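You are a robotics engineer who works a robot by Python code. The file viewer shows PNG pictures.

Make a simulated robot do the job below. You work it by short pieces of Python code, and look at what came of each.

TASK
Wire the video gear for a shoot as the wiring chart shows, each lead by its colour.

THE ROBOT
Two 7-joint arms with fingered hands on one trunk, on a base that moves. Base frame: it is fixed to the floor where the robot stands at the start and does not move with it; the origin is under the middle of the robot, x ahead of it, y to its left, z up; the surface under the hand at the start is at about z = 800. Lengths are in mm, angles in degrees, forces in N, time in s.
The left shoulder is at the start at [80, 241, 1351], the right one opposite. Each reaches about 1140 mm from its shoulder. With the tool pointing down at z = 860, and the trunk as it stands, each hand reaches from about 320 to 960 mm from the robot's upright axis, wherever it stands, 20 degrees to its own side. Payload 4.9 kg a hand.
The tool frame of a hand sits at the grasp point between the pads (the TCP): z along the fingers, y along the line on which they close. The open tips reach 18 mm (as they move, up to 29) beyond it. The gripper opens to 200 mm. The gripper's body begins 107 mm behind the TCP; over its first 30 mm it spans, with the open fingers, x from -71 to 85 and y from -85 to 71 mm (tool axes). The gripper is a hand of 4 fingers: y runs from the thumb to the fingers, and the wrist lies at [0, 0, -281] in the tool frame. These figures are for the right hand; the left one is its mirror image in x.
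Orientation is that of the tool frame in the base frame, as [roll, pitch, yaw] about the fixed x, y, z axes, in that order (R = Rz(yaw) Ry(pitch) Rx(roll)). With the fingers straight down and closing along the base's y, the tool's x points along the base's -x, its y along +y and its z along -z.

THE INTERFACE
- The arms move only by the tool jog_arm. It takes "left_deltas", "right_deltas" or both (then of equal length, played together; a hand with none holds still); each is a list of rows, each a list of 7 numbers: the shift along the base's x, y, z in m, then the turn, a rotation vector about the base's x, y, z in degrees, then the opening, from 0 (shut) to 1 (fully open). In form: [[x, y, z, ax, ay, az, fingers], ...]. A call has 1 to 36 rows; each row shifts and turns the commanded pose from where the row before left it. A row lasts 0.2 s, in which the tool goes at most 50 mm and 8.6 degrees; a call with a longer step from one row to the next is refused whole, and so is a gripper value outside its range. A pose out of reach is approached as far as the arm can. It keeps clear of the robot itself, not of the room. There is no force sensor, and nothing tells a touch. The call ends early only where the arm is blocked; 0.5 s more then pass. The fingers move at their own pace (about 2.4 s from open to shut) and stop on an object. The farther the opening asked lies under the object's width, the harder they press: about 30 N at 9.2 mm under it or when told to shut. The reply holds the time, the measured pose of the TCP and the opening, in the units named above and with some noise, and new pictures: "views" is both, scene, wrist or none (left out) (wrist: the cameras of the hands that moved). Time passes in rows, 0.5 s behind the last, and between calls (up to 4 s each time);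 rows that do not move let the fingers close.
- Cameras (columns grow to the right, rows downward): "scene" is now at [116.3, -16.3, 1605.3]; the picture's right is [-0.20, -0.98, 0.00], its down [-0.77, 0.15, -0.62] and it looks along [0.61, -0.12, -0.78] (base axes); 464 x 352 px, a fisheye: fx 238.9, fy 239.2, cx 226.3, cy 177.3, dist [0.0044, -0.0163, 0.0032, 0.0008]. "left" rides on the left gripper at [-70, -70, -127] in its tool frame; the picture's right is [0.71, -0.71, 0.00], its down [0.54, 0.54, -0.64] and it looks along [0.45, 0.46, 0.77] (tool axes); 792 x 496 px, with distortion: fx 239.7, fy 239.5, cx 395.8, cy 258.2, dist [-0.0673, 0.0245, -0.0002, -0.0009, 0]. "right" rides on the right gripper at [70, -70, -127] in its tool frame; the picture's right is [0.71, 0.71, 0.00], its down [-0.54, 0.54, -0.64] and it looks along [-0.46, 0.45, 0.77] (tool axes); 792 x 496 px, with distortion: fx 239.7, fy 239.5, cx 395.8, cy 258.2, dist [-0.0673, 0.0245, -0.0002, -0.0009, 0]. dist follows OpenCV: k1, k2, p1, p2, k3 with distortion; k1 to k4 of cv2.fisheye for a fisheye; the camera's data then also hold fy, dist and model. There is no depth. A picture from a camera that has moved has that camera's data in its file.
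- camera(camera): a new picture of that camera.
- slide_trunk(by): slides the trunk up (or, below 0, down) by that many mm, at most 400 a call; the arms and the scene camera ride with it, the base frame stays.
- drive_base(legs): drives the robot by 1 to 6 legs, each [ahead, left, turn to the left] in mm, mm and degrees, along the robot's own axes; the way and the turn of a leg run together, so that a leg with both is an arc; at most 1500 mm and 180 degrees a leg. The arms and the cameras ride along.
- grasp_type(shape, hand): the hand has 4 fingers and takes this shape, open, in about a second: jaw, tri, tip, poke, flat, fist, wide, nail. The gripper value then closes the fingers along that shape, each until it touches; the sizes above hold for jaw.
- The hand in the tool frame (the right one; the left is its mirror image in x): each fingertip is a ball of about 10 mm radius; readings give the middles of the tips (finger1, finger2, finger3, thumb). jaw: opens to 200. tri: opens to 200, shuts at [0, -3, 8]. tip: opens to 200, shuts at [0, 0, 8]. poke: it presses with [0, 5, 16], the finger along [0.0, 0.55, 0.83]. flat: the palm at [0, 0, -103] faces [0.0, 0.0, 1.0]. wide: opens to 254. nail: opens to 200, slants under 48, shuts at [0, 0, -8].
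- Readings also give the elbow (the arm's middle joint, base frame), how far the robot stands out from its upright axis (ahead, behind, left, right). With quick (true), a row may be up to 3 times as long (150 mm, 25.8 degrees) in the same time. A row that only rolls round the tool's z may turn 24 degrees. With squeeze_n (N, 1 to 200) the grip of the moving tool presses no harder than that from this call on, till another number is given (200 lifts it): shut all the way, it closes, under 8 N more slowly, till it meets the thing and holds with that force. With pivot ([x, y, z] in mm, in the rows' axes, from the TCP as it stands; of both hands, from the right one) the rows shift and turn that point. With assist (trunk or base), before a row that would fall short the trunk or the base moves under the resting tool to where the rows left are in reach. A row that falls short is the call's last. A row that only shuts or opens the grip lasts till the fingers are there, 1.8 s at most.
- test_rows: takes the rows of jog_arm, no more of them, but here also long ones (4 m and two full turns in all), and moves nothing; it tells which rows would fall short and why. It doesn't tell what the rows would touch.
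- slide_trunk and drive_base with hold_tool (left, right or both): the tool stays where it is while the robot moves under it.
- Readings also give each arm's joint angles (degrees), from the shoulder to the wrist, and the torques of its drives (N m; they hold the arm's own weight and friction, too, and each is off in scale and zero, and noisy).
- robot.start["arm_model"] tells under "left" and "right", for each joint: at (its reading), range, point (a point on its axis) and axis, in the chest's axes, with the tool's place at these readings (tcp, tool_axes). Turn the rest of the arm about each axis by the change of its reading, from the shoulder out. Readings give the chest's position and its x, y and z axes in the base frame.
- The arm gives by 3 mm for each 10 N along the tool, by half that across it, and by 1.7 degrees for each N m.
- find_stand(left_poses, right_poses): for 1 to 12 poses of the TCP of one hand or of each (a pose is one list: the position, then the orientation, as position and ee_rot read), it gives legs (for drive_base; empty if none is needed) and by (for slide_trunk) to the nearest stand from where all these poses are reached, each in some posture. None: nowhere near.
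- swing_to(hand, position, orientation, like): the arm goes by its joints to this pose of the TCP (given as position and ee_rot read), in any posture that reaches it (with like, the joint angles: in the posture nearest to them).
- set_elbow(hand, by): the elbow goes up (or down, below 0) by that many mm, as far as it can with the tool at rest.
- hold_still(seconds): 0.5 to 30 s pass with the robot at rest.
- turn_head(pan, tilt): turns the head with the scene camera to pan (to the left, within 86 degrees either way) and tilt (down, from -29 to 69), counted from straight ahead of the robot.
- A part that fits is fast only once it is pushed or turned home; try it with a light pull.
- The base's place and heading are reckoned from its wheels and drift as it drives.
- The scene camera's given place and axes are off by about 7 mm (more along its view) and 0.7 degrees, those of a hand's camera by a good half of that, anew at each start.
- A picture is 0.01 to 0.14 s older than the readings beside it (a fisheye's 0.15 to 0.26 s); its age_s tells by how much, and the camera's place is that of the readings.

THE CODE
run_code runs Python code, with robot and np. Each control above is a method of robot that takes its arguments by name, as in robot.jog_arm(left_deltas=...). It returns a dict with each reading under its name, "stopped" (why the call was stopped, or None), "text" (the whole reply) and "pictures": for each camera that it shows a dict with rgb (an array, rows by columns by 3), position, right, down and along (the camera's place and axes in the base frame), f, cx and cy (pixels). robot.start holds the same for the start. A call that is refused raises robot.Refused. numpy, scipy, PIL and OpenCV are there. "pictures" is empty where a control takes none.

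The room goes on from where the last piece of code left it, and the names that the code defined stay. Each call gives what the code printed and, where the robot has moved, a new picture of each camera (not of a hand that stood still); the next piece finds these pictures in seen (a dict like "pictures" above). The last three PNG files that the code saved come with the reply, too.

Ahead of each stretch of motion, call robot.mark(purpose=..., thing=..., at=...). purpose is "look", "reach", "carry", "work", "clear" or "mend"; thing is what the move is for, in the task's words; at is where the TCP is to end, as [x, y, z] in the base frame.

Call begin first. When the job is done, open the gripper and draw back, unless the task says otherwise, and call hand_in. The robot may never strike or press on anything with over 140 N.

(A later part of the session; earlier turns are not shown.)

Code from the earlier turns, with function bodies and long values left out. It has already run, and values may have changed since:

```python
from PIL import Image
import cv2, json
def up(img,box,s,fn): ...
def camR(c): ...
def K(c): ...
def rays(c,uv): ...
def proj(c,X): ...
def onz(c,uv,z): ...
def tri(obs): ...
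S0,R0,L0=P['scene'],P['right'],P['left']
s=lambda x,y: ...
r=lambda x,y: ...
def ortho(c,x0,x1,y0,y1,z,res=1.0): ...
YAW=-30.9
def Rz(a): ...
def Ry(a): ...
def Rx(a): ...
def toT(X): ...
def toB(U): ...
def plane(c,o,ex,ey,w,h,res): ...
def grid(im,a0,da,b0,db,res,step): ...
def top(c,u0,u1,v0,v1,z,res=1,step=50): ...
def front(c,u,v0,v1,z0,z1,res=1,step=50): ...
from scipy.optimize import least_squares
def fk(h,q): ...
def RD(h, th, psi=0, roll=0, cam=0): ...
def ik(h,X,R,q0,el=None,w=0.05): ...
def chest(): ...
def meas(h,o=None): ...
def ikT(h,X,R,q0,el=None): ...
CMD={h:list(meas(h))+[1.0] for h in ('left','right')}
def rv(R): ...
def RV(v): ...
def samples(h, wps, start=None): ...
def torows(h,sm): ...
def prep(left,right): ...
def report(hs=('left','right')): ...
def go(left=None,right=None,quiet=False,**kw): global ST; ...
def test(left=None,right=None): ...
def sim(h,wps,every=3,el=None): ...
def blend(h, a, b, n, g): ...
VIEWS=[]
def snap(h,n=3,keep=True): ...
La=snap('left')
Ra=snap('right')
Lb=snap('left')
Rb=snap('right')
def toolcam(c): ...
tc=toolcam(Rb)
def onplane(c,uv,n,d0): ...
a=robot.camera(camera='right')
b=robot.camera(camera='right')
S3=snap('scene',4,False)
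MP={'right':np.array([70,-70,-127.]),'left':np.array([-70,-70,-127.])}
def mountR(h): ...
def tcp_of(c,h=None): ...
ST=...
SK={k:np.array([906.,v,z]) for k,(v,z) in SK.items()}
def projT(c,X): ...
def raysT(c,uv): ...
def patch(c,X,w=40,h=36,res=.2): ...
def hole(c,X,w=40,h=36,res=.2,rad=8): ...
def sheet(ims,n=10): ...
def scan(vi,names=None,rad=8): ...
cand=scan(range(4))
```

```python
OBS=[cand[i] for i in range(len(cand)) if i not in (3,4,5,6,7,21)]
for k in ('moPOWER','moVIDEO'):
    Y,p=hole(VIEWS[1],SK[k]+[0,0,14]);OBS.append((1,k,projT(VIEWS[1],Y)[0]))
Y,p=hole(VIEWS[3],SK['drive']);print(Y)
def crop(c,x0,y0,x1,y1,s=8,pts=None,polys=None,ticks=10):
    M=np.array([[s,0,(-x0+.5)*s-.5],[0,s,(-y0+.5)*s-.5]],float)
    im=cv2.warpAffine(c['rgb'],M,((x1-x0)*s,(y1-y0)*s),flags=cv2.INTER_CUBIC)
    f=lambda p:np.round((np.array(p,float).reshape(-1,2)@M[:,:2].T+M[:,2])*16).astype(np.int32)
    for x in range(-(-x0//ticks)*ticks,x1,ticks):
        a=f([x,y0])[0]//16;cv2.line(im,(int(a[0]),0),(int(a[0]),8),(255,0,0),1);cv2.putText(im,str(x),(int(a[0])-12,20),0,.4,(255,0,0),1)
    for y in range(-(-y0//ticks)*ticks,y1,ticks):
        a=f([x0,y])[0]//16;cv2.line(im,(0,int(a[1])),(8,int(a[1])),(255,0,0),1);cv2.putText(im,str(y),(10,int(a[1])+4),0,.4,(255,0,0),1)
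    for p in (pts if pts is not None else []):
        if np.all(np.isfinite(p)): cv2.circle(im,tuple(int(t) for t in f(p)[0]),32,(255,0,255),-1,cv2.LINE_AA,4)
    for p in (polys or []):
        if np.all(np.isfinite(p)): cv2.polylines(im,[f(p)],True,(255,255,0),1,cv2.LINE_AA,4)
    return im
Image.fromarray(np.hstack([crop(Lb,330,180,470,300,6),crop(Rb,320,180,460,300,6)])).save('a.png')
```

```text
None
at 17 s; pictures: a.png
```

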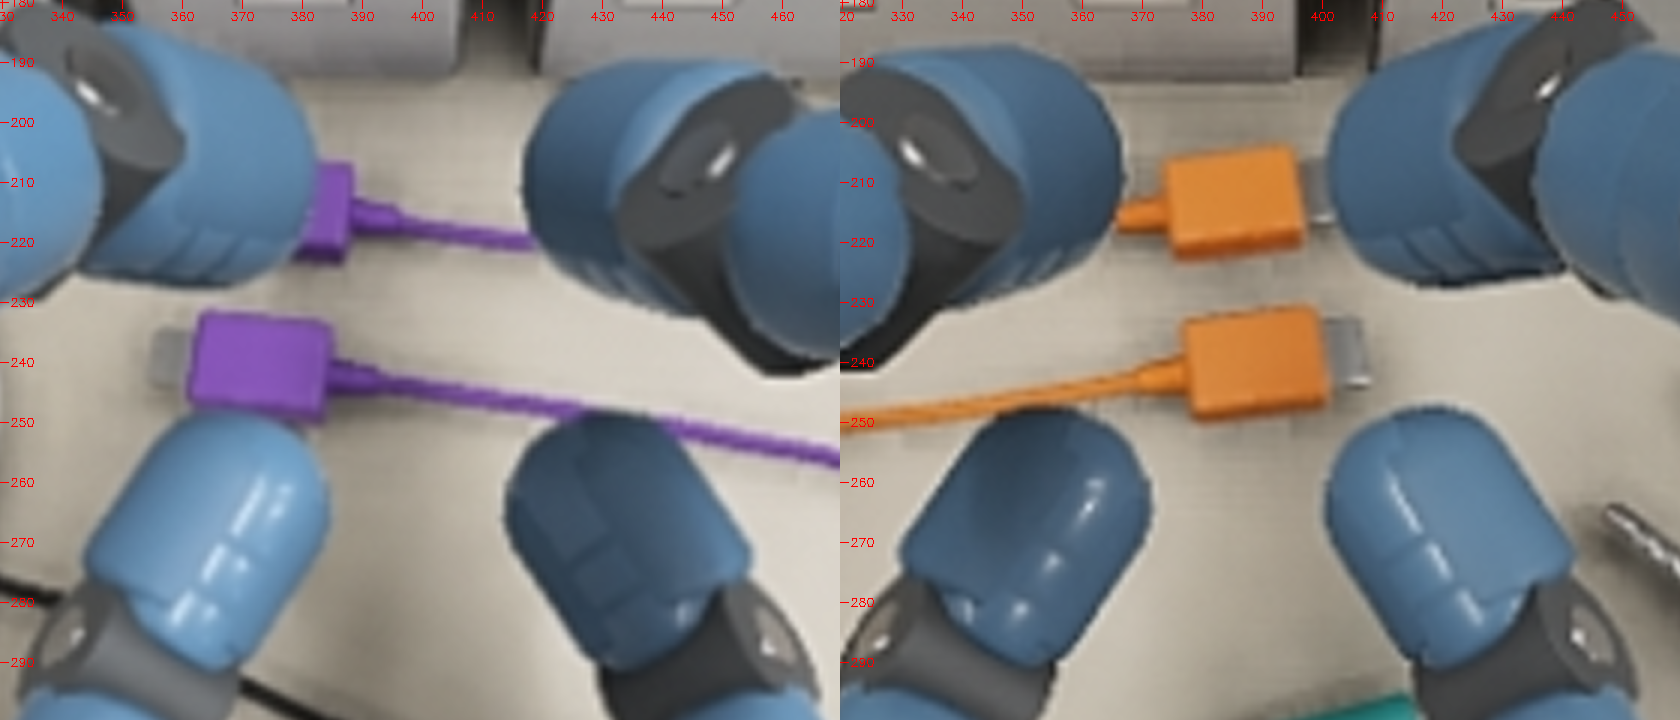

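```python
TIPOBS=[('left',Lb['tips'],{0:(432,210.5),3:(366.7,208),1:(426.7,261.5),2:(371.3,261.2)}),('right',Rb['tips'],{3:(351.4,210.5),0:(416.3,208),2:(358.5,260.7),1:(413.6,260.6)})]
CAL={'left':np.zeros(6),'right':np.zeros(6)}
def mkcam(c,p,R,m,h):
    d=dict(c);Rc=Rz(YAW)@R@mountR(h)@RV(m[3:]);d['position']=toB(p+R@(MP[h]+m[:3]));d['right'],d['down'],d['along']=Rc.T;return d
for h,t,ob in TIPOBS:
    print(h,projT(mkcam(Lb,np.zeros(3),np.eye(3),CAL[h],h),t))
```

```text
left [[362.95 216.5 ]
 [367.98 265.3 ]
 [424.79 264.96]
 [427.62 217.67]]
right [[427.11 216.83]
 [422.99 264.09]
 [369.2  264.14]
 [361.61 214.85]]
at 17 s; pictures: none, as the robot has not moved
```

```python
TIPOBS[0]=('left',Lb['tips'],{3:(432,210.5),0:(366.7,208),2:(426.7,261.5),1:(371.3,261.2)})
NAMES=list(SK);UP=[k for k in NAMES if SK[k][2]>870]
def BA(src,verbose=True,sv=(.5,.08)):
    vi=sorted({o[0] for o in OBS});nv=len(vi)
    base={i:(tcp_of(VIEWS[i]) if src=='cam' else VIEWS[i]['tcp']) for i in vi}
    def un(x): return {'left':x[:6],'right':x[6:12]},x[12:72].reshape(20,3),x[72:79],x[79:].reshape(nv,6)
    def f(x,parts=False):
        M,X,g,D=un(x);r_=[]
        for a,i in enumerate(vi):
            c=VIEWS[i];p,R=base[i];cc=mkcam(c,p+D[a,:3],RV(D[a,3:])@R,M[c['h']],c['h'])
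            ob=[o for o in OBS if o[0]==i];r_.append((projT(cc,X[[NAMES.index(o[1]) for o in ob]])-np.array([o[2] for o in ob])).ravel()/.15)
        r0=np.concatenate(r_);r1=[]
        for h,t,ob in TIPOBS:
            cc=mkcam(Lb,np.zeros(3),np.eye(3),M[h],h);r1.append((projT(cc,t[list(ob)])-np.array(list(ob.values()))).ravel()/1.)
        r1=np.concatenate(r1);isup=np.array([k in UP for k in NAMES])
        r2=np.r_[(X[:,0]-g[0]-g[1]*(X[:,1]-230)/1000-g[5]*(X[:,2]-842)/1000)/.1,(X[:,2]-g[2]-g[3]*isup-g[4]*(X[:,1]-230)/1000)/.1,g[4]/3,g[5]/3,g[6]]
        r3=np.r_[x[:12]/np.array([3.5,3.5,3.5,.4,.4,.4]*2),(D/np.array([sv[0]]*3+[sv[1]]*3)).ravel()]
        return (r0,r1,r2,r3) if parts else np.r_[r0,r1,r2,r3]
    x0=np.r_[CAL['left'],CAL['right'],np.array([SK[k] for k in NAMES]).ravel(),906,0,842,54,0,0,0,np.zeros(nv*6)]
    s_=least_squares(f,x0,loss='soft_l1',f_scale=2.5);M,X,g,D=un(s_.x);pr=f(s_.x,True)
    if verbose:
        print(src,'cost',round(s_.cost,1),'px rms',(pr[0].std()*.15).round(2),'tips',pr[1],'\n',M,g)
        print(np.c_[vi,D])
    return M,X,g,D
a=BA('cam');b=BA('tcp')
print(np.c_[a[1],b[1]])
```

```text
cam cost 24.7 px rms 0.03 tips [-0.83  1.37 -0.14  2.82  1.31 -1.34 -0.15 -0.56 -1.25 -0.44 -0.33  4.12  0.8  -0.48 -0.2  -0.3 ] 
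 {'left': array([ 0.91,  4.15, -2.8 ,  0.31, -0.03,  0.15]), 'right': array([ 3.17,  6.95, -1.12, -0.05,  0.05, -0.12])} [903.42   4.23 839.96  55.    -1.12  -3.8   -0.  ]
[[ 0.   -0.39  0.29 -0.17 -0.    0.03  0.03]
 [ 1.   -0.76 -0.03 -0.22 -0.    0.07 -0.01]
 [ 2.    0.29 -0.27 -0.03  0.02  0.02 -0.05]
 [ 3.    0.92  0.01  0.44  0.03 -0.04  0.05]]
tcp cost 22.1 px rms 0.03 tips [-0.79  1.5  -0.44  2.79  1.19 -1.09 -0.5  -0.45 -1.46 -1.59  0.14  3.14  0.65 -1.17  0.08 -0.88] 
 {'left': array([ 1.  ,  4.13, -1.89,  0.18, -0.  ,  0.01]), 'right': array([ 2.65,  7.41,  0.17, -0.29,  0.03, -0.24])} [903.68   0.71 839.95  54.99  -1.42  -1.69  -0.  ]
[[ 0.   -0.03  0.42 -0.2   0.01  0.01  0.04]
 [ 1.    0.02  0.48 -0.03  0.03 -0.    0.03]
 [ 2.    0.24 -0.22  0.09  0.03  0.03 -0.03]
 [ 3.   -0.24 -0.72  0.13 -0.01 -0.02 -0.01]]
[[ 905.39  691.87  839.45  904.02  691.18  839.31]
 [ 905.05  611.88  839.54  903.96  611.42  839.42]
 [ 904.79  551.91  839.61  903.92  551.62  839.5 ]
 [ 904.83  611.91  894.54  903.85  611.39  894.39]
 [ 904.56  551.86  894.59  903.79  551.53  894.46]
 [ 904.45  471.83  839.7   903.86  471.8   839.61]
 [ 904.12  394.86  839.78  903.8   394.92  839.7 ]
 [ 903.94  346.87  839.81  903.77  347.02  839.77]
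 [ 903.74  299.08  839.89  903.75  299.4   839.86]
 [ 903.17  226.68  894.97  903.56  227.27  894.94]
 [ 902.94  166.69  895.06  903.55  167.43  895.04]
 [ 903.45  226.77  839.98  903.71  227.28  839.98]
 [ 903.18  166.77  840.06  903.65  167.41  840.08]
 [ 902.62   88.7   895.12  903.5    89.55  895.15]
 [ 902.35   24.83  895.19  903.46   25.73  895.24]
 [ 902.82   88.81  840.13  903.57   89.56  840.16]
 [ 902.54   24.96  840.15  903.52   25.79  840.2 ]
 [ 902.52   17.23  840.2   903.52   -1.75  840.28]
 [ 901.85 -142.75  840.37  903.41 -141.99  840.47]
 [ 901.55 -212.58  840.47  903.37 -212.14  840.56]]
at 17 s; pictures: none, as the robot has not moved
```

```python
M,X,g,D=b;CAL.update(M)
for k,x in zip(NAMES,X): SK[k]=x
SK['drive']=np.array([903.5,-57.5,840.3])
SRC='tcp'
def cal(c):
    p,R=c['tcp'] if SRC=='tcp' else tcp_of(c)
    return mkcam(c,p,R,CAL[c['h']],c['h'])
def zoom(c,u,v,z,w=90,h=70,res=.15,step=10):
    return top(cal(c),u-h/2,u+h/2,v-w/2,v+w/2,z,res,step)
ims=[zoom(Rb,855,5,808,80,80,.2),zoom(Lb,855,5,808,80,80,.2),zoom(Ra,855,5,808,80,80,.2),zoom(La,855,480,808,80,80,.2),
zoom(Lb,855,480,808,80,80,.2),zoom(La,720,405,808,80,80,.2),zoom(Lb,720,405,808,80,80,.2),zoom(La,680,295,808,80,80,.2),zoom(Rb,745,-15,808,80,80,.2),zoom(Ra,800,-100,808,80,80,.2),zoom(Rb,800,-100,808,80,80,.2),zoom(Lb,760,680,808,80,80,.2)]
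Image.fromarray(sheet(ims,4)).save('a.png')
```

```text
at 17 s; pictures: a.png
```

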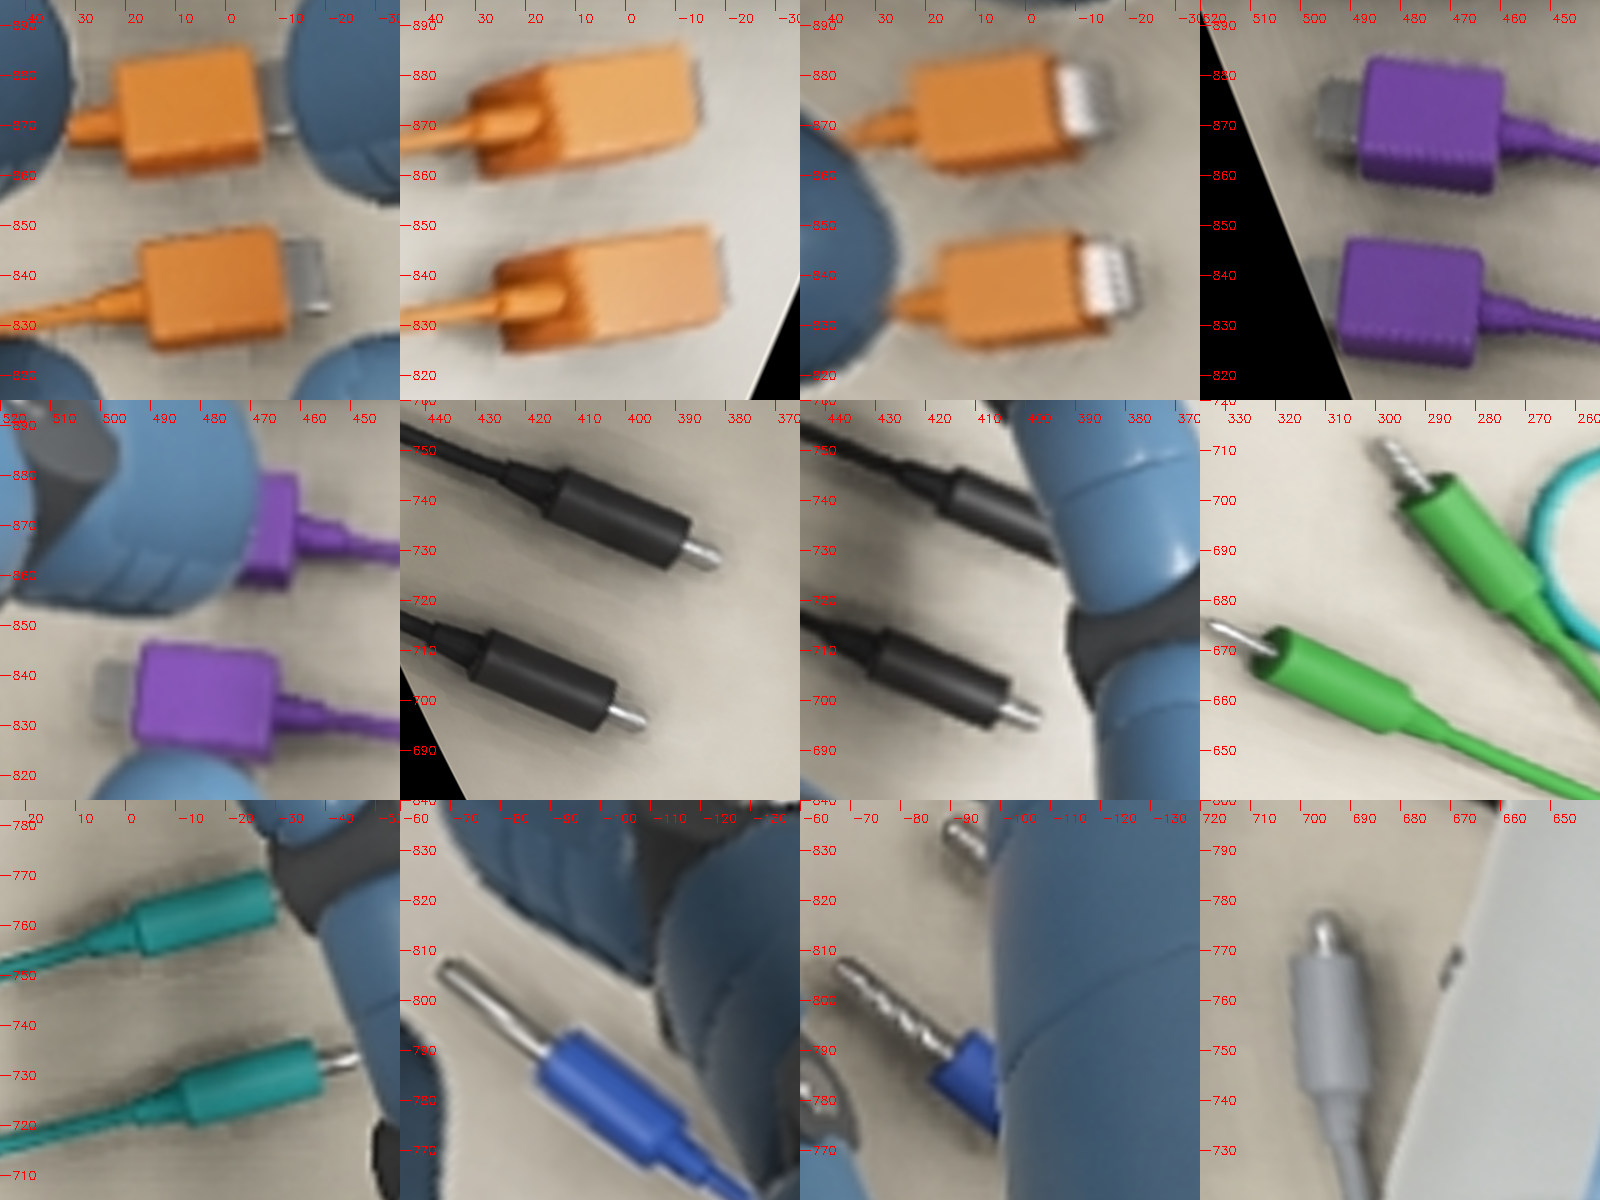

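```python
DIM={'hdmi':dict(L=28,W=20,H=11,tl=8,tw=14,th=4.5,box=1),'usb':dict(L=28,W=20,H=11,tl=8,tw=12,th=4.5,box=1),'dc':dict(L=28,W=11,H=11,tl=8,tw=5.5,th=5.5,box=0),'mini':dict(L=28,W=11,H=11,tl=14,tw=3.5,th=3.5,box=0),'jack':dict(L=28,W=13,H=13,tl=28,tw=6.3,th=6.3,box=0)}
KIND=dict(red='jack',blue='jack',green='mini',black='dc',white='dc',grey='dc',teal='dc',yellow='hdmi',orange='hdmi',purple='usb')
COL=dict(red=(190,35,40),blue=(50,80,175),green=(65,165,65),teal=(35,140,135),yellow=(215,195,50),orange=(220,125,40),purple=(115,55,160),black=(40,40,40),white=(245,245,245),grey=(140,143,148))
ang=np.linspace(0,2*np.pi,20,endpoint=False)
def ring(x,w,h,box):
    if box:
        rr=min(1.2,h/4);return np.array([[x,sy*(w/2-a),sz*(h/2-b)] for sy in(-1,1) for sz in(-1,1) for a,b in((0,rr),(rr,0))])
    return np.c_[np.full(20,x),w/2*np.cos(ang),h/2*np.sin(ang)]
def parts(d):
    L=d['L']/2
    return [np.r_[ring(-L,d['W'],d['H'],d['box']),ring(L,d['W'],d['H'],d['box'])],np.r_[ring(-L,6.5,6.5,0),ring(-L-11,4.6,4.6,0)],np.r_[ring(L,d['tw'],d['th'],d['box']),ring(L+d['tl'],d['tw'],d['th'],d['box'])]]
def PR(x): return Rz(x[3])@Ry(-x[4])@Rx(x[5])   # x: centre u,v,z, heading, nose up, roll
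def hull(c,pts):
    uv=projT(c,pts);return uv[cv2.convexHull(uv.astype(np.float32),returnPoints=False).ravel()]
def hulls(c,x,d): return [hull(c,np.array(x[:3])+p@PR(x).T) for p in parts(d)]
def sdf(H,px):
    e=np.roll(H,-1,0)-H;n=np.c_[e[:,1],-e[:,0]];n/=np.linalg.norm(n,axis=1,keepdims=True)+1e-9
    if (H.mean(0)-H[0])@n[0]>0: n=-n
    return (px@n.T-(H*n).sum(1)).max(1)
def alpha(col,px,inner,outer):
    px=px.astype(float);bg=np.median(px[outer],0)
    if col=='black': s_=-px.mean(1);lo=np.percentile(s_[outer],75);hi=np.percentile(s_[inner],35)
    elif col=='white': s_=px[:,2]+2*(px[:,2]-px[:,0]);lo=np.percentile(s_[outer],65);hi=np.percentile(s_[inner],45)
    else:
        b_=np.array([190,183,168.]);b_/=np.linalg.norm(b_);k=np.array(COL[col],float);w=k-(k@b_)*b_
        s_=px@w/np.linalg.norm(w)/(px.mean(1)+60);lo=np.median(s_[outer]);hi=np.percentile(s_[inner],50)
    return np.clip((s_-lo)/(hi-lo),0,1)
def fingers(tips):
    out=[]
    for t in np.array(tips,float):
        r_=np.hypot(*t[:2]);e=np.r_[t[:2]/r_,0];z=np.array([0,0,1.])
        dr=np.interp(r_,[10,30,110],[25,43,108]);dz=np.interp(r_,[10,30,110],[-9,-10,-14]);pr=np.interp(r_,[10,30,110],[53,66,97]);pz=np.interp(r_,[10,30,110],[-37,-41,-51])
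        out.append([t,e*dr+z*dz,e*pr+z*pz,e*56-z*104])
    return np.array(out)
def fspheres(tips,p,R):
    S_=[]
    for f in fingers(tips):
        for (a,b,ra,rb) in ((0,1,10,12),(1,2,11,12),(2,3,13,13)):
            for t in np.linspace(0,1,6): S_.append([*(p+R@(f[a]+(f[b]-f[a])*t)),ra+(rb-ra)*t])
    return np.array(S_)
def occl(c,px,X,sph,mg=1.5):
    o_,d=raysT(c,px);v=sph[:,:3]-o_;t=d@v.T;dist=np.sqrt(np.maximum((v**2).sum(1)-t**2,0))
    return ((dist<sph[:,3]+mg)&(t>0)&(t<np.linalg.norm(X-o_)+8)).any(1)
def fitplug(col,views,x0,sig=(9,9,9,20,.01,.01),free=(),sph=None,fn='a.png',show=True,its=3,prior=None,pad=4):
    d0=dict(DIM[KIND[col]]);x=np.r_[np.array(x0,float),[d0[k] for k in free]];cs=[cal(c) for c in views];xp=x.copy()
    def dd(x):
        d=dict(d0);d.update(zip(free,x[6:]))
        if not d['box']: d['H']=d['W']
        return d
    for it in range(its):
        data=[]
        for c in cs:
            H=hulls(c,x,dd(x));lo=np.floor(np.r_[H[0],H[1]].min(0)-9).astype(int);hi=np.ceil(np.r_[H[0],H[1]].max(0)+9).astype(int)
            I,J=np.meshgrid(np.arange(max(lo[0],0),min(hi[0],792)),np.arange(max(lo[1],0),min(hi[1],496)));px=np.c_[I.ravel(),J.ravel()].astype(float)
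            s0=sdf(H[0],px);s1=sdf(H[1],px);s2=sdf(H[2],px)
            cab=hull(c,x[:3]+np.r_[ring(-d0['L']/2-11,9,9,0),ring(-d0['L']/2-25,22,22,0)]@PR(x).T)
            S_=fspheres(c['tips'],*c['tcp']) if sph is None else np.r_[fspheres(c['tips'],*c['tcp']),sph]
            ok=(np.minimum(s0,s1)<(pad+3 if it==0 else pad))&((sdf(cab,px)>0)|(s0<0))&~occl(c,px,x[:3],S_)
            if col in('white','grey','black'): ok&=~((s2<1)&(s0>0))
            rgb=c['rgb'][J.ravel(),I.ravel()][ok];inner=s0[ok]<-1.2;outer=np.minimum(s0,s1)[ok]>1.8
            if inner.sum()<4 or outer.sum()<4: data.append(None);continue
            data.append((px[ok],alpha(col,rgb,inner,outer)))
        def f(y):
            r_=[(y[:6]-xp[:6])/np.array(sig)]
            if prior: r_.append(prior(y))
            for c,dt in zip(cs,data):
                if dt is None: continue
                H=hulls(c,y,dd(y));s_=np.minimum(sdf(H[0],dt[0]),sdf(H[1],dt[0]));r_.append((1/(1+np.exp(s_/(.9 if it==0 else .45)))-dt[1])/.4)
            return np.concatenate(r_)
        x=least_squares(f,x,diff_step=None,x_scale=np.r_[1,1,1,3,3,3,np.ones(len(free))],loss='soft_l1',max_nfev=25).x
    if show: showplug(col,views,x,fn,dd(x))
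    return x
def showplug(col,views,x,fn='a.png',d=None,pts=None,half=34,s=7):
    d=d or DIM[KIND[col]];ims=[]
    for c in views:
        c=cal(c);m=projT(c,x[:3]+PR(x)[:,0]*d['tl']/2)[0].astype(int)
        ims.append(crop(c,m[0]-half,m[1]-half,m[0]+half,m[1]+half,s,polys=hulls(c,x,d),pts=None if pts is None else projT(c,pts)))
    im=np.hstack(ims)
    if fn: Image.fromarray(im).save(fn)
    return im
print(fitplug('orange',[Rb,Lb,Ra],[837,2,808,-85,0,0],free=('L','W','H'),fn='a.png'))
print(fitplug('purple',[La,Lb,Rb],[834,479,808,85,0,0],free=('L','W','H'),fn='b.png'))
print(fitplug('black',[La,Lb,Rb],[704,417,808,-112,0,0],free=('L','W'),fn='c.png'))
tc=mkcam(Rb,np.zeros(3),np.eye(3),CAL['right'],'right')
def opl(c,uv,n):
    o_,d=raysT(c,uv);n=np.array(n,float);return o_+d*(-(o_@n)/(d@n))[:,None]
print(opl(tc,[(432,288),(457,342)],[1,0,0]),opl(tc,[(338,288),(312,342)],[0,1,0]),opl(tc,[(325,215),(257,215)],[1,0,0]),opl(tc,[(443,205),(497,212),(560,380)],[0,1,0]))
```

```text
[837.22   2.92 807.09 -81.86   0.    -0.    27.68  20.05  10.28]
[835.16 477.99 807.23  82.21  -0.     0.    27.1   18.53  10.91]
[ 705.11  419.02  806.38 -112.83    0.      0.     31.18   11.46]
[[  0.    47.73  -7.72]
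 [  0.    67.92 -43.06]] [[-50.05   0.    -6.66]
 [-67.85   0.   -43.65]] [[  0.   -43.53 -14.81]
 [  0.   -68.07 -44.56]] [[  46.84   -0.     -7.5 ]
 [  68.08    0.    -41.56]
 [  60.9    -0.   -105.66]]
at 17 s; pictures: a.png, b.png, c.png
```

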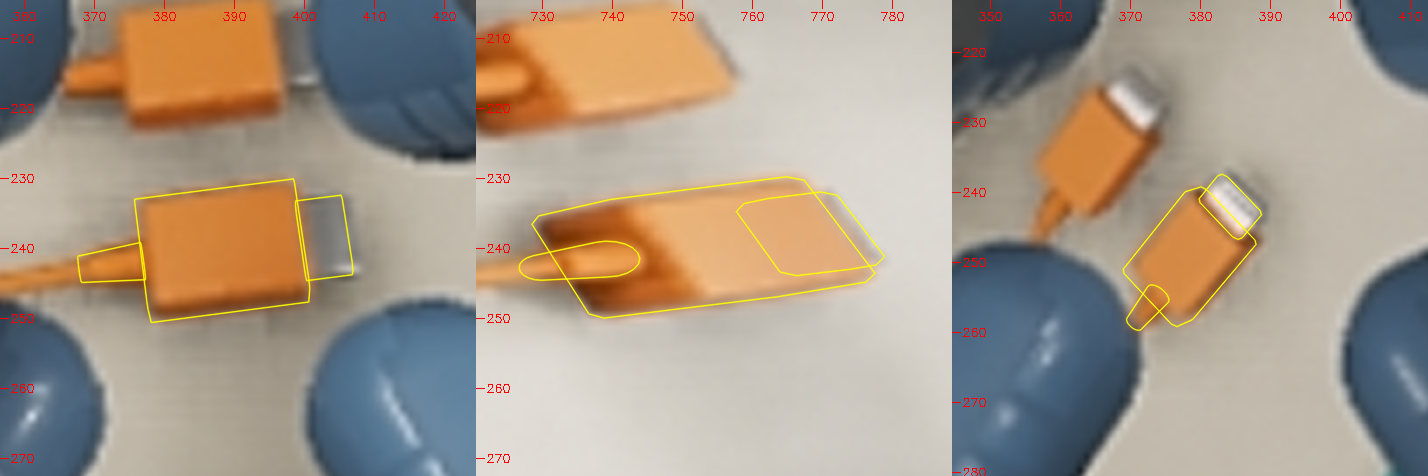

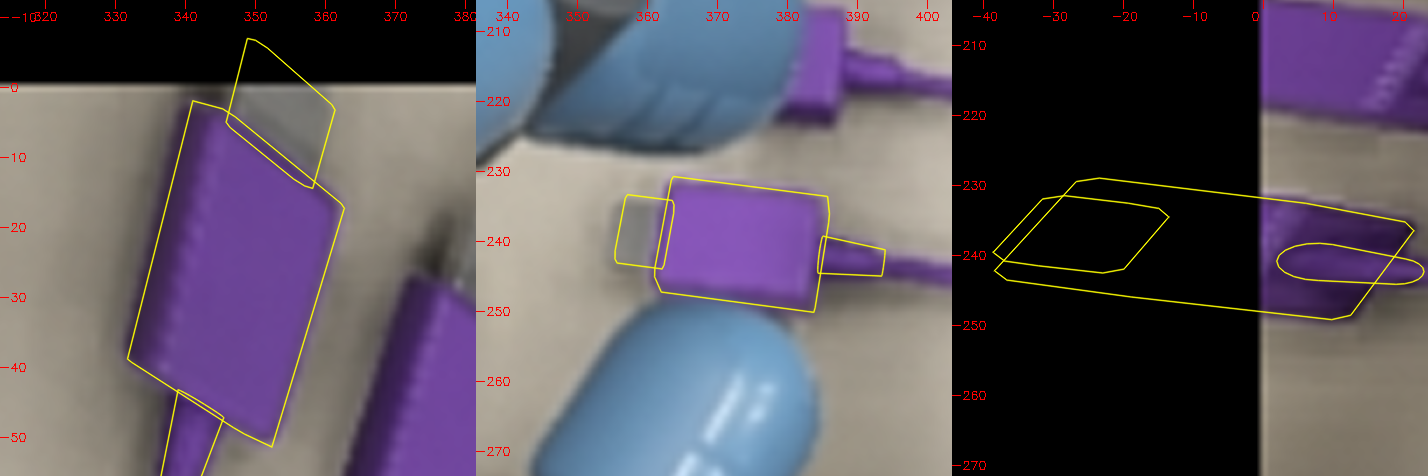

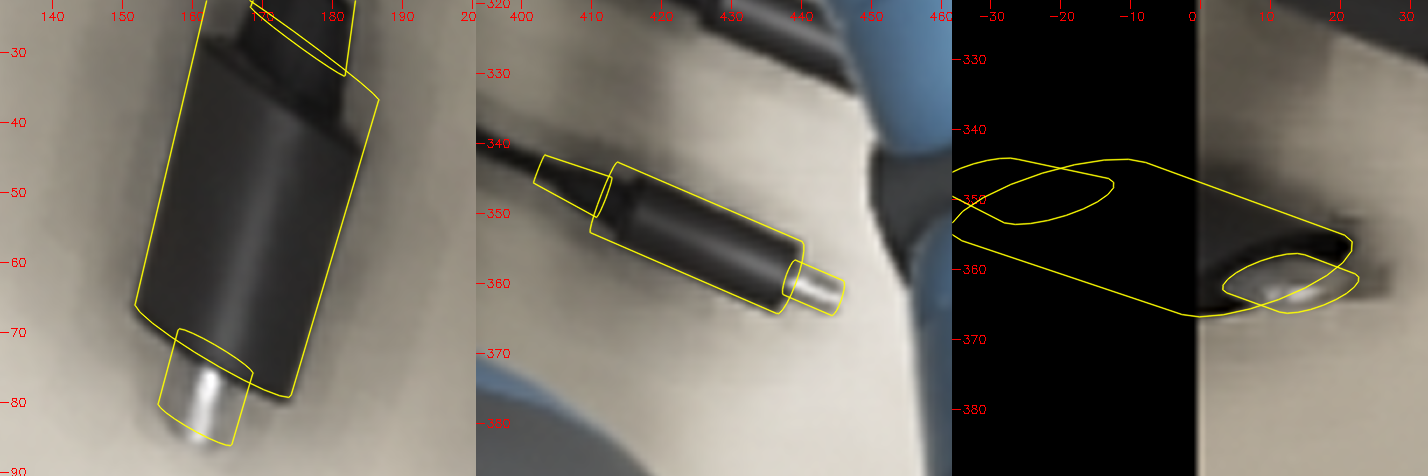

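```python
DIM['hdmi'].update(L=27.7,W=20,H=10.5);DIM['usb'].update(L=27.5,W=18.5,H=10.5);DIM['dc'].update(L=27.7)
ZT=801.6
def parts(d):
    L=d['L']/2;b=6.5 if d['box'] else 7.6
    return [np.r_[ring(-L,d['W'],d['H'],d['box']),ring(L,d['W'],d['H'],d['box'])],np.r_[ring(-L,b,b,0),ring(-L-11,4.8,4.8,0)],np.r_[ring(L,d['tw'],d['th'],d['box']),ring(L+d['tl'],d['tw'],d['th'],d['box'])]]
def fingers(tips):
    out=[]
    for t in np.array(tips,float):
        r_=np.hypot(*t[:2]);e=np.r_[t[:2]/r_,0];z=np.array([0,0,1.]);I=lambda y:np.interp(r_,[10,30,110],y)
        out.append([t,e*I([30,48,112])+z*I([-5,-8,-16]),e*I([56,68,100])+z*I([-37,-43,-54]),e*57-z*105])
    return np.array(out)
BOX={'table':(540,1010,-270,740,700,ZT),'wall':(-500,1100,750,900,0,2500),'back':(1000,1100,-900,900,0,2500),
'hmic':(903.6,1000,655,724,800,886),'mixer':(903.6,1000,519,643,800,941),'gmic':(903.6,1000,437,505,800,886),'cam':(903.6,1000,273,420,800,886),'hub':(903.6,1000,135,259,800,941),'rec':(903.6,1000,-6,122,800,941),'drive':(903.6,1000,-91,-23,800,886),'mon':(903.6,1000,-246,-107,800,886),
'mic1':(925,970,670,712,886,1075),'mic2':(925,970,451,493,886,1075),'cambody':(940,1000,288,406,886,990),'lens':(903,945,321,373,910,965),'screen':(945,1000,-250,-103,886,995)}
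def tipsof(h,r_):
    r_=np.broadcast_to(r_,4);s_=1 if h=='right' else -1
    return np.array([[s_*r_[0],0,8],[0,r_[1],8],[-s_*r_[2],0,8],[0,-r_[3],8]],float)
def hand(h,p,R,tips):
    m=MP[h];L=[[0,0,-150,55],[0,0,-195,38],[0,0,-230,34],[0,0,-281,48]]+[[a*50,b*50,-128,24] for a,b in((1,0),(0,1),(-1,0),(0,-1))]
    L+=[[m[0]*1.05,m[1]*1.05,-135,20],[m[0]*.75,m[1]*.75,-150,14],[m[0]*.9,m[1]*.9,-175,12]]
    L=np.array(L,float);return np.r_[fspheres(tips,p,R),np.c_[p+L[:,:3]@R.T,L[:,3]]]
def clear(S_):
    out={}
    for k,b in BOX.items():
        lo=np.array(b[::2]);hi=np.array(b[1::2]);e=np.maximum(lo-S_[:,:3],S_[:,:3]-hi)
        d=np.linalg.norm(np.maximum(e,0),axis=1)+np.minimum(e.max(1),0)-S_[:,3];out[k]=(d.min(),int(d.argmin()))
    return out
def armsph(pts): return np.array([[*(pts[3]+(pts[5]-pts[3])*t),58-18*t] for t in np.linspace(0,1,9)]+[[*(pts[1]+(pts[3]-pts[1])*t),60] for t in np.linspace(.3,1,6)])
HELD={'left':None,'right':None}
def check(left=None,right=None,thr=25,dotest=True):
    sm,n=prep(left,right);worst={};q={h:np.array(ST[h+'_joint angles']) for h in CMD};el={h:ST[h+'_elbow'][2] for h in CMD};ql={h:[] for h in CMD}
    for i in list(range(0,n-1,2))+[n-1]:
        S_={}
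        for h in CMD:
            p,R,g=sm[h][i] if h in sm else CMD[h]
            tp=np.array(ST[h+'_fingertips']) if (g<.01 and CMD[h][2]<.01) else tipsof(h,10+100*g)
            q[h],e,pts=ikT(h,p,R,q[h],el[h]);ql[h].append(np.r_[q[h],e]);S_[h]=np.r_[hand(h,p,R,tp),armsph(pts)]
            if h in sm:
                for k,(d,j) in clear(S_[h]).items():
                    if d<worst.get((h,k),(thr,))[0]: worst[(h,k)]=(round(d,1),i,j)
        a,b=S_['left'],S_['right'];d=(np.linalg.norm(a[:,None,:3]-b[None,:,:3],axis=2)-a[:,None,3]-b[None,:,3]).min()
        if d<worst.get('hands',(1e9,))[0]: worst['hands']=(round(d,1),i)
    print({k:tuple(float(t) for t in v) for k,v in worst.items()})
    for h in sm: print(h,'qmin',np.min(ql[h],0).round(),'qmax',np.max(ql[h],0).round(),'end',ql[h][-1].round())
    if dotest:
        kw={}
        for h,x in sm.items():
            k=int(np.ceil(n/36));x=x[::-1][::k][::-1];kw[h+'_deltas']=torows(h,x)
        print(n,'rows:',robot.test_rows(**kw)['text'].split('fingertips at')[0][:500])
def gof(a): return max(0,(a*2**.5-10)/100)
def pinch(h,Q,th,psi,a,roll=0,cam=0):
    # TCP pose that puts the middle of the two lower fingertips at Q
    R0_=RD(h,th,psi,roll,0);ph=MP[h]*[1,1,0];ph=ph/np.linalg.norm(ph)
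    return np.array(Q,float)-R0_@(-a*ph+[0,0,8]),RD(h,th,psi,roll,cam)
def hd(psi): return Rz(psi)[:,0]
x=fitplug('teal',[Rb,Lb],[764,-14,807,-78,0,0],sig=(9,9,.5,20,.01,.01));print(x)
Q=x[:3]-hd(x[3])*(13.85+9);Q[2]=ZT+10+35
wr=[(*pinch('right',Q+[0,0,50],42,x[3]+25,18),gof(18)),(*pinch('right',Q,40,x[3],18),gof(18))]
check(None,wr)
print(toT(onz(cal(Lb),[(183,197),(105,495),(150,330)],ZT)))
```

```text
[762.2  -15.44 807.36 -75.28   0.     0.  ]
{'hands': (174.3, 10.0)}
right qmin [  -6.   85. -127.   91.   26. -106.  -87.    0.] qmax [   8.   86. -116.  125.   81.  -98.  -49.    0.] end [  -6.   86. -122.   91.   81.  -98.  -49.    0.]
11 rows: every row is in reach
right 
[[900.33 741.29 801.6 ]
 [575.91 731.8  801.6 ]
 [726.43 738.73 801.6 ]]
at 17 s; pictures: scene, a.png
```

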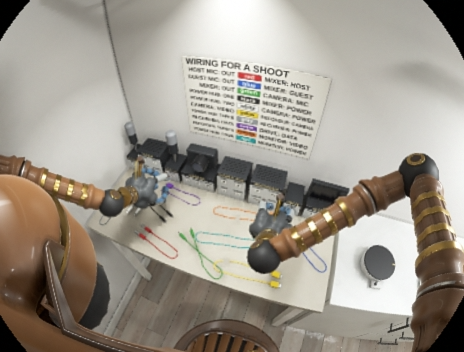

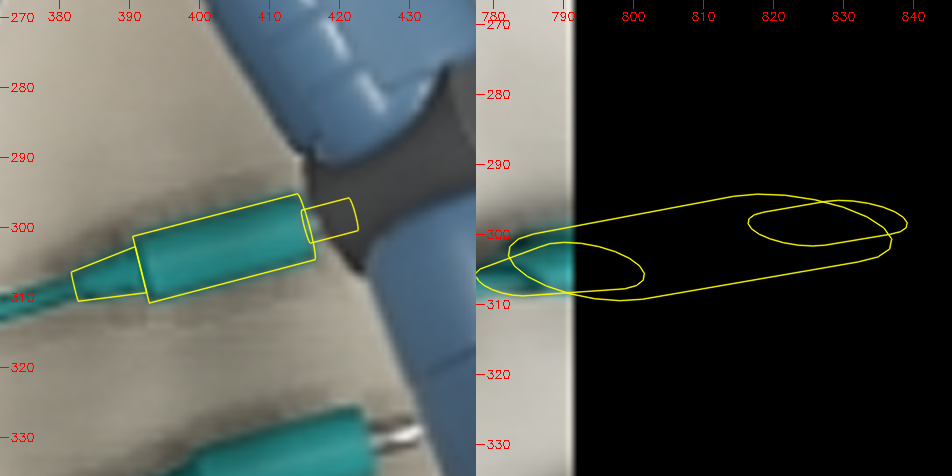

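```python
robot.mark(purpose="reach",thing="teal lead, first plug",at=toB(wr[-1][0]-[0,0,35]).tolist())
go(None,wr);Rc=snap('right');Lc=snap('left')
x1=fitplug('teal',[Rc],x,sig=(9,9,.01,20,.01,.01),show=False);print(x1)
x2=fitplug('teal',[Rc,Rb],x,sig=(9,9,9,20,.01,.01));print(x2)
print(tcp_of(Rc)[0],Rc['tcp'][0],ST['right_fingertips'])
up(Lc['rgb'],(560,100,792,400),4,'b.png')
```

```text
right pos [761.79  -3.83 864.9 ] err [ 3.2  -2.13  0.6 ] rot [-0.3  -0.12  0.27] gap 30.8 q [  -5.3   84.7 -119.5   92.    79.4 -100.9  -49.2] el [ 733.06 -191.06 1290.1 ]
[763.33 -15.66 807.36 -75.09   0.     0.  ]
[763.18 -15.86 803.51 -75.05  -0.     0.  ]
[760.38  -4.76 863.02] [761.79  -3.83 864.9 ] [[25.1, -0.6, 8.6], [0.2, 24.7, 7.3], [-24.2, 0.5, 7.9], [-0.6, -25.1, 9.2]]
at 19 s; pictures: scene, right, a.png, b.png
```

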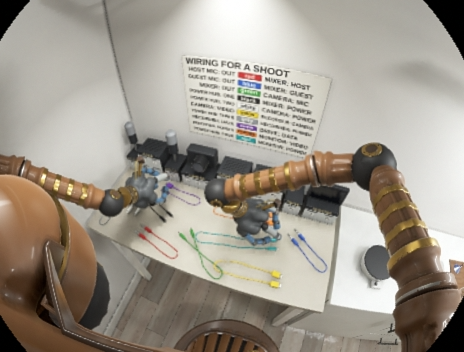

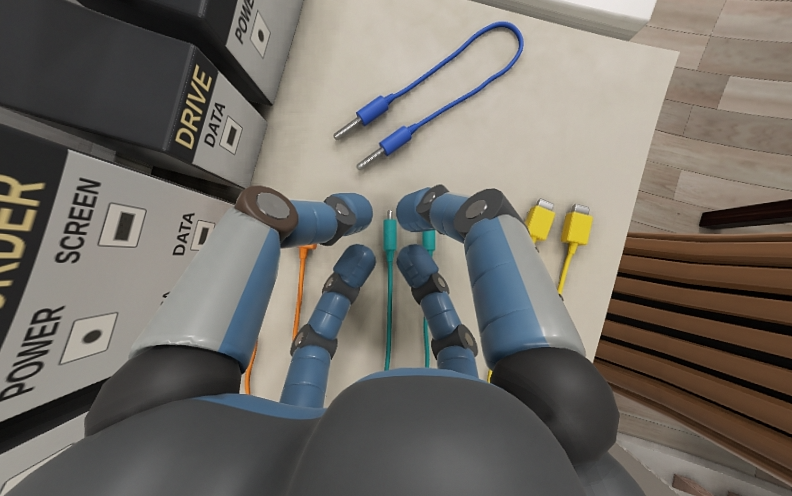

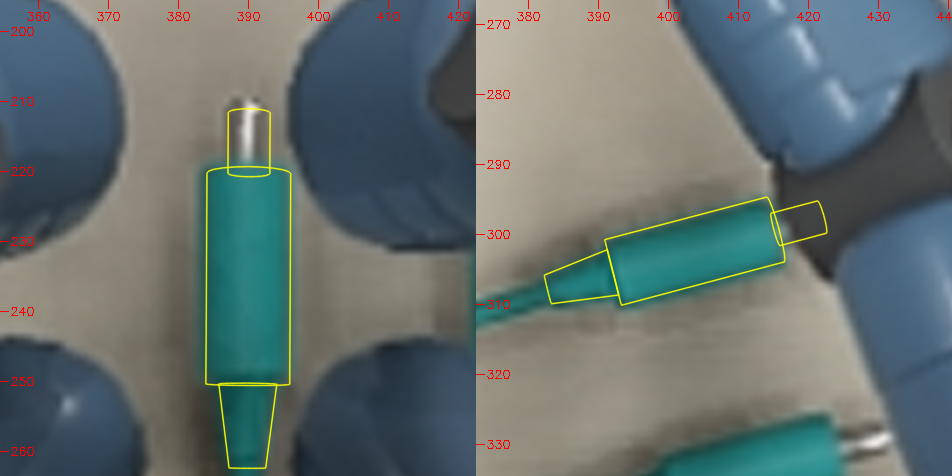

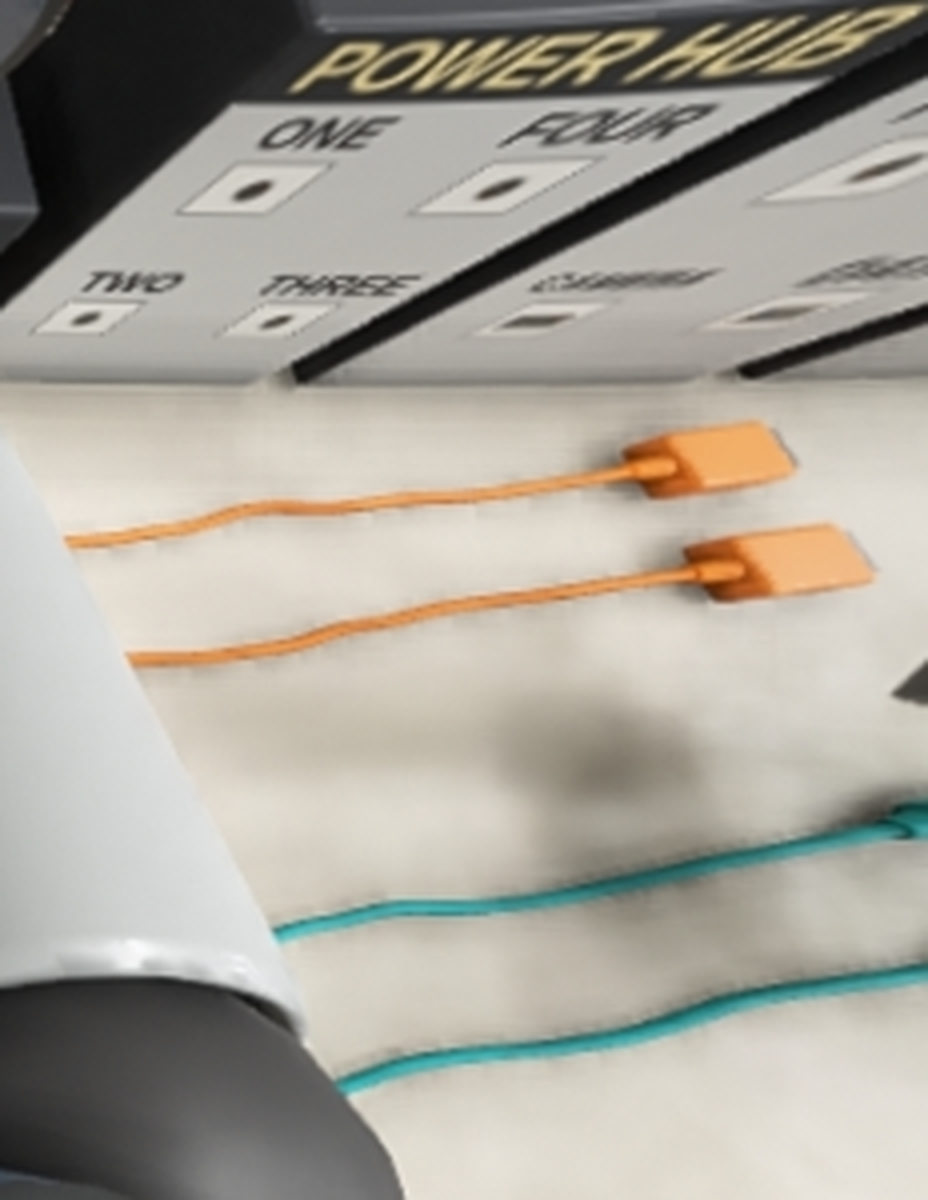

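```python
cand=scan([4],names=['drive','moPOWER','rSCREEN','rPOWER','rDATA'],rad=7)
PL=[]  # plug centre observations (view, name, uv)
def addpl(name,col,vi,x0):
    ims=[]
    for i in vi:
        x=fitplug(col,[VIEWS[i]],x0,sig=(9,9,.01,20,.01,.01),show=False);PL.append((i,name,projT(cal(VIEWS[i]),x[:3])[0]));print(name,i,x[:4]);ims.append(showplug(col,[VIEWS[i]],x,None,s=3))
    return ims
ims=addpl('tealA','teal',[3,4],[762.5,-15.5,807,-75,0,0])+addpl('orB','orange',[1,2,3],[837,3,807,-82,0,0])+addpl('blB','blue',[1,4],[780,-101,808,50,0,0])+addpl('puB','purple',[0,2],[835,478,807,82,0,0])+addpl('bkB','black',[0,2],[704,417,807,-112,0,0])
Image.fromarray(sheet(ims,6)).save('b.png')
```

```text
tealA 3 [762.22 -15.43 807.   -75.27]
tealA 4 [763.35 -15.69 807.   -75.09]
orB 1 [836.85   4.64 807.   -83.6 ]
orB 2 [837.25   2.91 807.   -81.91]
orB 3 [837.35   2.68 807.   -81.42]
blB 1 [ 779.92 -102.63  808.     51.49]
blB 4 [ 780.94 -101.51  808.     51.18]
puB 0 [835.31 477.81 807.    82.12]
puB 2 [835.07 478.58 807.    82.11]
bkB 0 [ 704.3   417.38  807.   -112.79]
bkB 2 [ 705.84  421.17  807.   -114.41]
at 19 s; pictures: a.png, b.png
```

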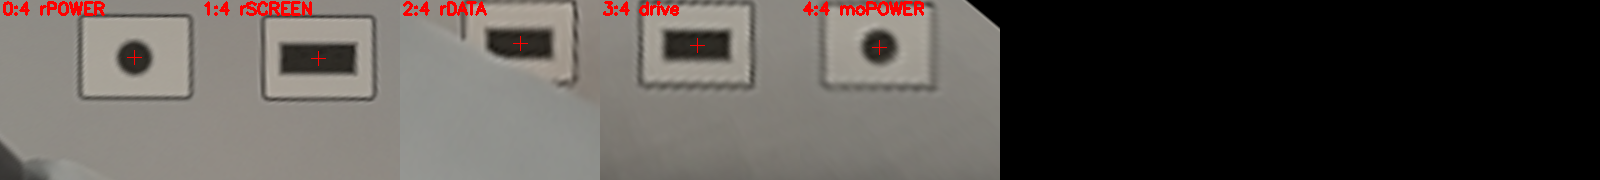

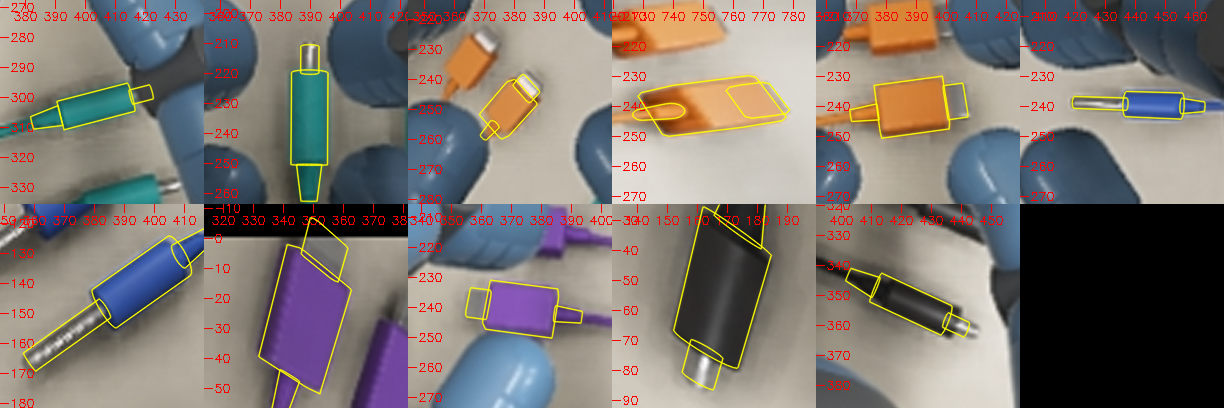

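```python
OBS+=[cand[i] for i in (0,1,3,4)];PL=[p for p in PL if p[1]!='bkB']
def BA(src,verbose=True,sv=(.5,.08),stip=1.5):
    al=OBS+PL;vi=sorted({o[0] for o in al});nv=len(vi);pn=sorted({o[1] for o in PL});NN=NAMES+pn;n=len(NN)
    base={i:(tcp_of(VIEWS[i]) if src=='cam' else VIEWS[i]['tcp']) for i in vi}
    X0=[SK[k] for k in NAMES]
    for k in pn:
        o=[o for o in PL if o[1]==k][-1];X0.append(toT(onz(cal(VIEWS[o[0]]),o[2],807))[0])
    hp=np.array([6.5 if k[:2] in('bl','re') else 5.4 for k in pn])
    def un(x): return {'left':x[:6],'right':x[6:12]},x[12:12+3*n].reshape(n,3),x[12+3*n:19+3*n],x[19+3*n:].reshape(nv,6)
    ob={i:[o for o in al if o[0]==i] for i in vi};ix={i:[NN.index(o[1]) for o in ob[i]] for i in vi};uv={i:np.array([o[2] for o in ob[i]]) for i in vi}
    isup=np.array([k in UP for k in NAMES])
    def f(x,parts=False):
        M,X,g,D=un(x);r_=[]
        for a,i in enumerate(vi):
            c=VIEWS[i];p,R=base[i];cc=mkcam(c,p+D[a,:3],RV(D[a,3:])@R,M[c['h']],c['h'])
            r_.append(((projT(cc,X[ix[i]])-uv[i])/np.where(np.array(ix[i])<20,.15,.4)[:,None]).ravel())
        r0=np.concatenate(r_);r1=[]
        for h,t,o in TIPOBS:
            cc=mkcam(Lb,np.zeros(3),np.eye(3),M[h],h);r1.append((projT(cc,t[list(o)])-np.array(list(o.values()))).ravel()/stip)
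        r1=np.concatenate(r1);Y=X[:20]
        r2=np.r_[(Y[:,0]-g[0]-g[1]*(Y[:,1]-230)/1000-g[5]*(Y[:,2]-842)/1000)/.1,(Y[:,2]-g[2]-g[3]*isup-g[4]*(Y[:,1]-230)/1000)/.1,g[4]/3,g[5]/3,(X[20:,2]-hp-g[6])/.5]
        r3=np.r_[x[:12]/np.array([3.5,3.5,3.5,.4,.4,.4]*2),(D/np.array([sv[0]]*3+[sv[1]]*3)).ravel()]
        return (r0,r1,r2,r3) if parts else np.r_[r0,r1,r2,r3]
    x0=np.r_[CAL['left'],CAL['right'],np.ravel(X0),904,0,840,55,0,0,801,np.zeros(nv*6)]
    s_=least_squares(f,x0,loss='soft_l1',f_scale=2.5,max_nfev=40);M,X,g,D=un(s_.x);pr=f(s_.x,True)
    if verbose:
        print(src,'cost',round(s_.cost,1),'rms',pr[0].std().round(2),'tips',pr[1]*stip,'\n',M,g)
        print(np.c_[vi,D][-12:])
    return M,X,g,D
a=BA('cam');b=BA('tcp');print(a[1][20:],b[1][20:])
```

```text
cam cost 22.6 rms 0.32 tips [-1.04  1.93 -0.09  3.35  1.09 -1.12 -0.15 -0.38 -1.65  0.09 -1.35  4.69  0.34 -0.45 -1.1  -0.22] 
 {'left': array([ 0.23,  3.45, -2.93,  0.15, -0.02,  0.11]), 'right': array([ 4.29,  6.54, -2.16, -0.07,  0.08, -0.17])} [903.38   2.83 840.38  55.06  -0.8   -2.66 801.61]
[[ 0.   -0.35  0.25 -0.11 -0.    0.03  0.03]
 [ 1.   -0.4  -0.15 -0.15 -0.04  0.03  0.02]
 [ 2.    0.27 -0.26 -0.08  0.01  0.02 -0.04]
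 [ 3.    1.11  0.    0.06  0.03 -0.03  0.06]
 [ 4.   -0.39  0.16  0.3   0.03 -0.01 -0.04]]
tcp cost 21.1 rms 0.37 tips [-1.06  2.23 -0.84  3.49  0.93 -0.45 -0.84  0.16 -1.89 -1.59 -0.4   3.2   0.22 -1.1  -0.39 -0.73] 
 {'left': array([ 0.9 ,  3.57, -1.21,  0.07, -0.03, -0.03]), 'right': array([ 2.7 ,  8.03, -0.29, -0.07, -0.01, -0.31])} [903.97  -1.69 840.    54.95   0.83  -2.32 801.12]
[[ 0.    0.07  0.44 -0.17  0.01  0.    0.04]
 [ 1.    0.24  0.45 -0.13 -0.   -0.02  0.05]
 [ 2.    0.24 -0.17  0.05  0.03  0.03 -0.01]
 [ 3.   -0.17 -0.51 -0.13 -0.    0.01 -0.02]
 [ 4.   -0.39 -0.19  0.4  -0.01 -0.01 -0.02]]
[[ 778.94 -103.91  808.08]
 [ 836.29    1.43  807.02]
 [ 835.57  478.5   807.02]
 [ 761.04  -17.33  807.01]] [[ 780.66 -102.71  807.55]
 [ 837.86    2.79  806.59]
 [ 835.68  478.25  806.53]
 [ 762.7   -16.28  806.52]]
at 19 s; pictures: none, as the robot has not moved
```

```python
def adopt(b):
    CAL.update(b[0])
    for k,x in zip(NAMES,b[1]): SK[k]=x
adopt(b);ZT=801.2
REAR={'right':(1,2),'left':(1,2)}
def tipsT(h,o=None):
    o=o or ST;p,R=meas(h,o);return p+np.array(o[h+'_fingertips'])@R.T
def comp(h,p,R):
    m,Rm=meas(h);return p-(m-CMD[h][0]),(CMD[h][1]@Rm.T)@R
def pinchw(h,Q,th,psi,a,roll=0):
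    p,R=pinch(h,Q,th,psi,a,roll);t=np.array(ST[h+'_fingertips'])[1:3].mean(0)
    # keep the measured sideways offset of the fingertip pair
    ph=MP[h]*[1,1,0];ph=ph/np.linalg.norm(ph);qh=np.cross([0,0,1],ph)
    return comp(h,p-R@(qh*(t@qh)),R)
x=fitplug('teal',[Rc],[763,-16,ZT+5.5,-75,0,0],sig=(9,9,.01,20,.01,.01),show=False);print(x)
Q=x[:3]-hd(x[3])*(13.85+9.5);Q[2]=ZT+11.5
p,R=pinchw('right',Q,40,x[3],18)
go(None,[(p+[0,0,12],R,None,20),(p,R,None,6)]);print(tipsT('right')[1:3],ST['right_fingertips'],ST['right_joint torques'])
go(None,[(p-[0,0,3],R,None,6)]);print(tipsT('right')[1:3],ST['right_fingertips'],ST['right_joint torques'])
Rd=snap('right');Image.fromarray(crop(Rd,320,180,460,320,7)).save('a.png')
```

```text
[763.15 -16.03 806.7  -75.01  -0.     0.  ]
right pos [757.35  -1.48 831.  ] err [ 0.79 -1.88  1.2 ] rot [-0.12  0.06  0.  ] gap 30.8 q [  -6.3   82.3 -121.3   89.2   78.1  -98.5  -49.3] el [ 725.27 -181.74 1269.4 ]
[[738.09   2.4  814.34]
 [771.4   10.86 813.72]] [[25.1, -0.6, 8.6], [0.2, 24.7, 7.3], [-24.2, 0.5, 7.9], [-0.6, -25.1, 9.2]] [0.3, 44.17, 13.17, 0.72, -0.41, -0.55, -0.36]
right pos [757.99  -1.56 827.5 ] err [ 1.43 -1.97  0.7 ] rot [-0.12  0.06  0.  ] gap 30.8 q [  -6.5   82.  -121.3   88.7   77.9  -98.4  -49.3] el [ 729.5  -184.92 1266.  ]
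[[738.73   2.31 810.84]
 [772.03  10.78 810.22]] [[25.1, -0.6, 8.6], [0.2, 24.7, 7.3], [-24.2, 0.5, 7.9], [-0.6, -25.1, 9.2]] [1.7, 44.94, 11.6, -0.11, -0.18, -0.57, -0.31]
at 21 s; pictures: scene, right, a.png
```

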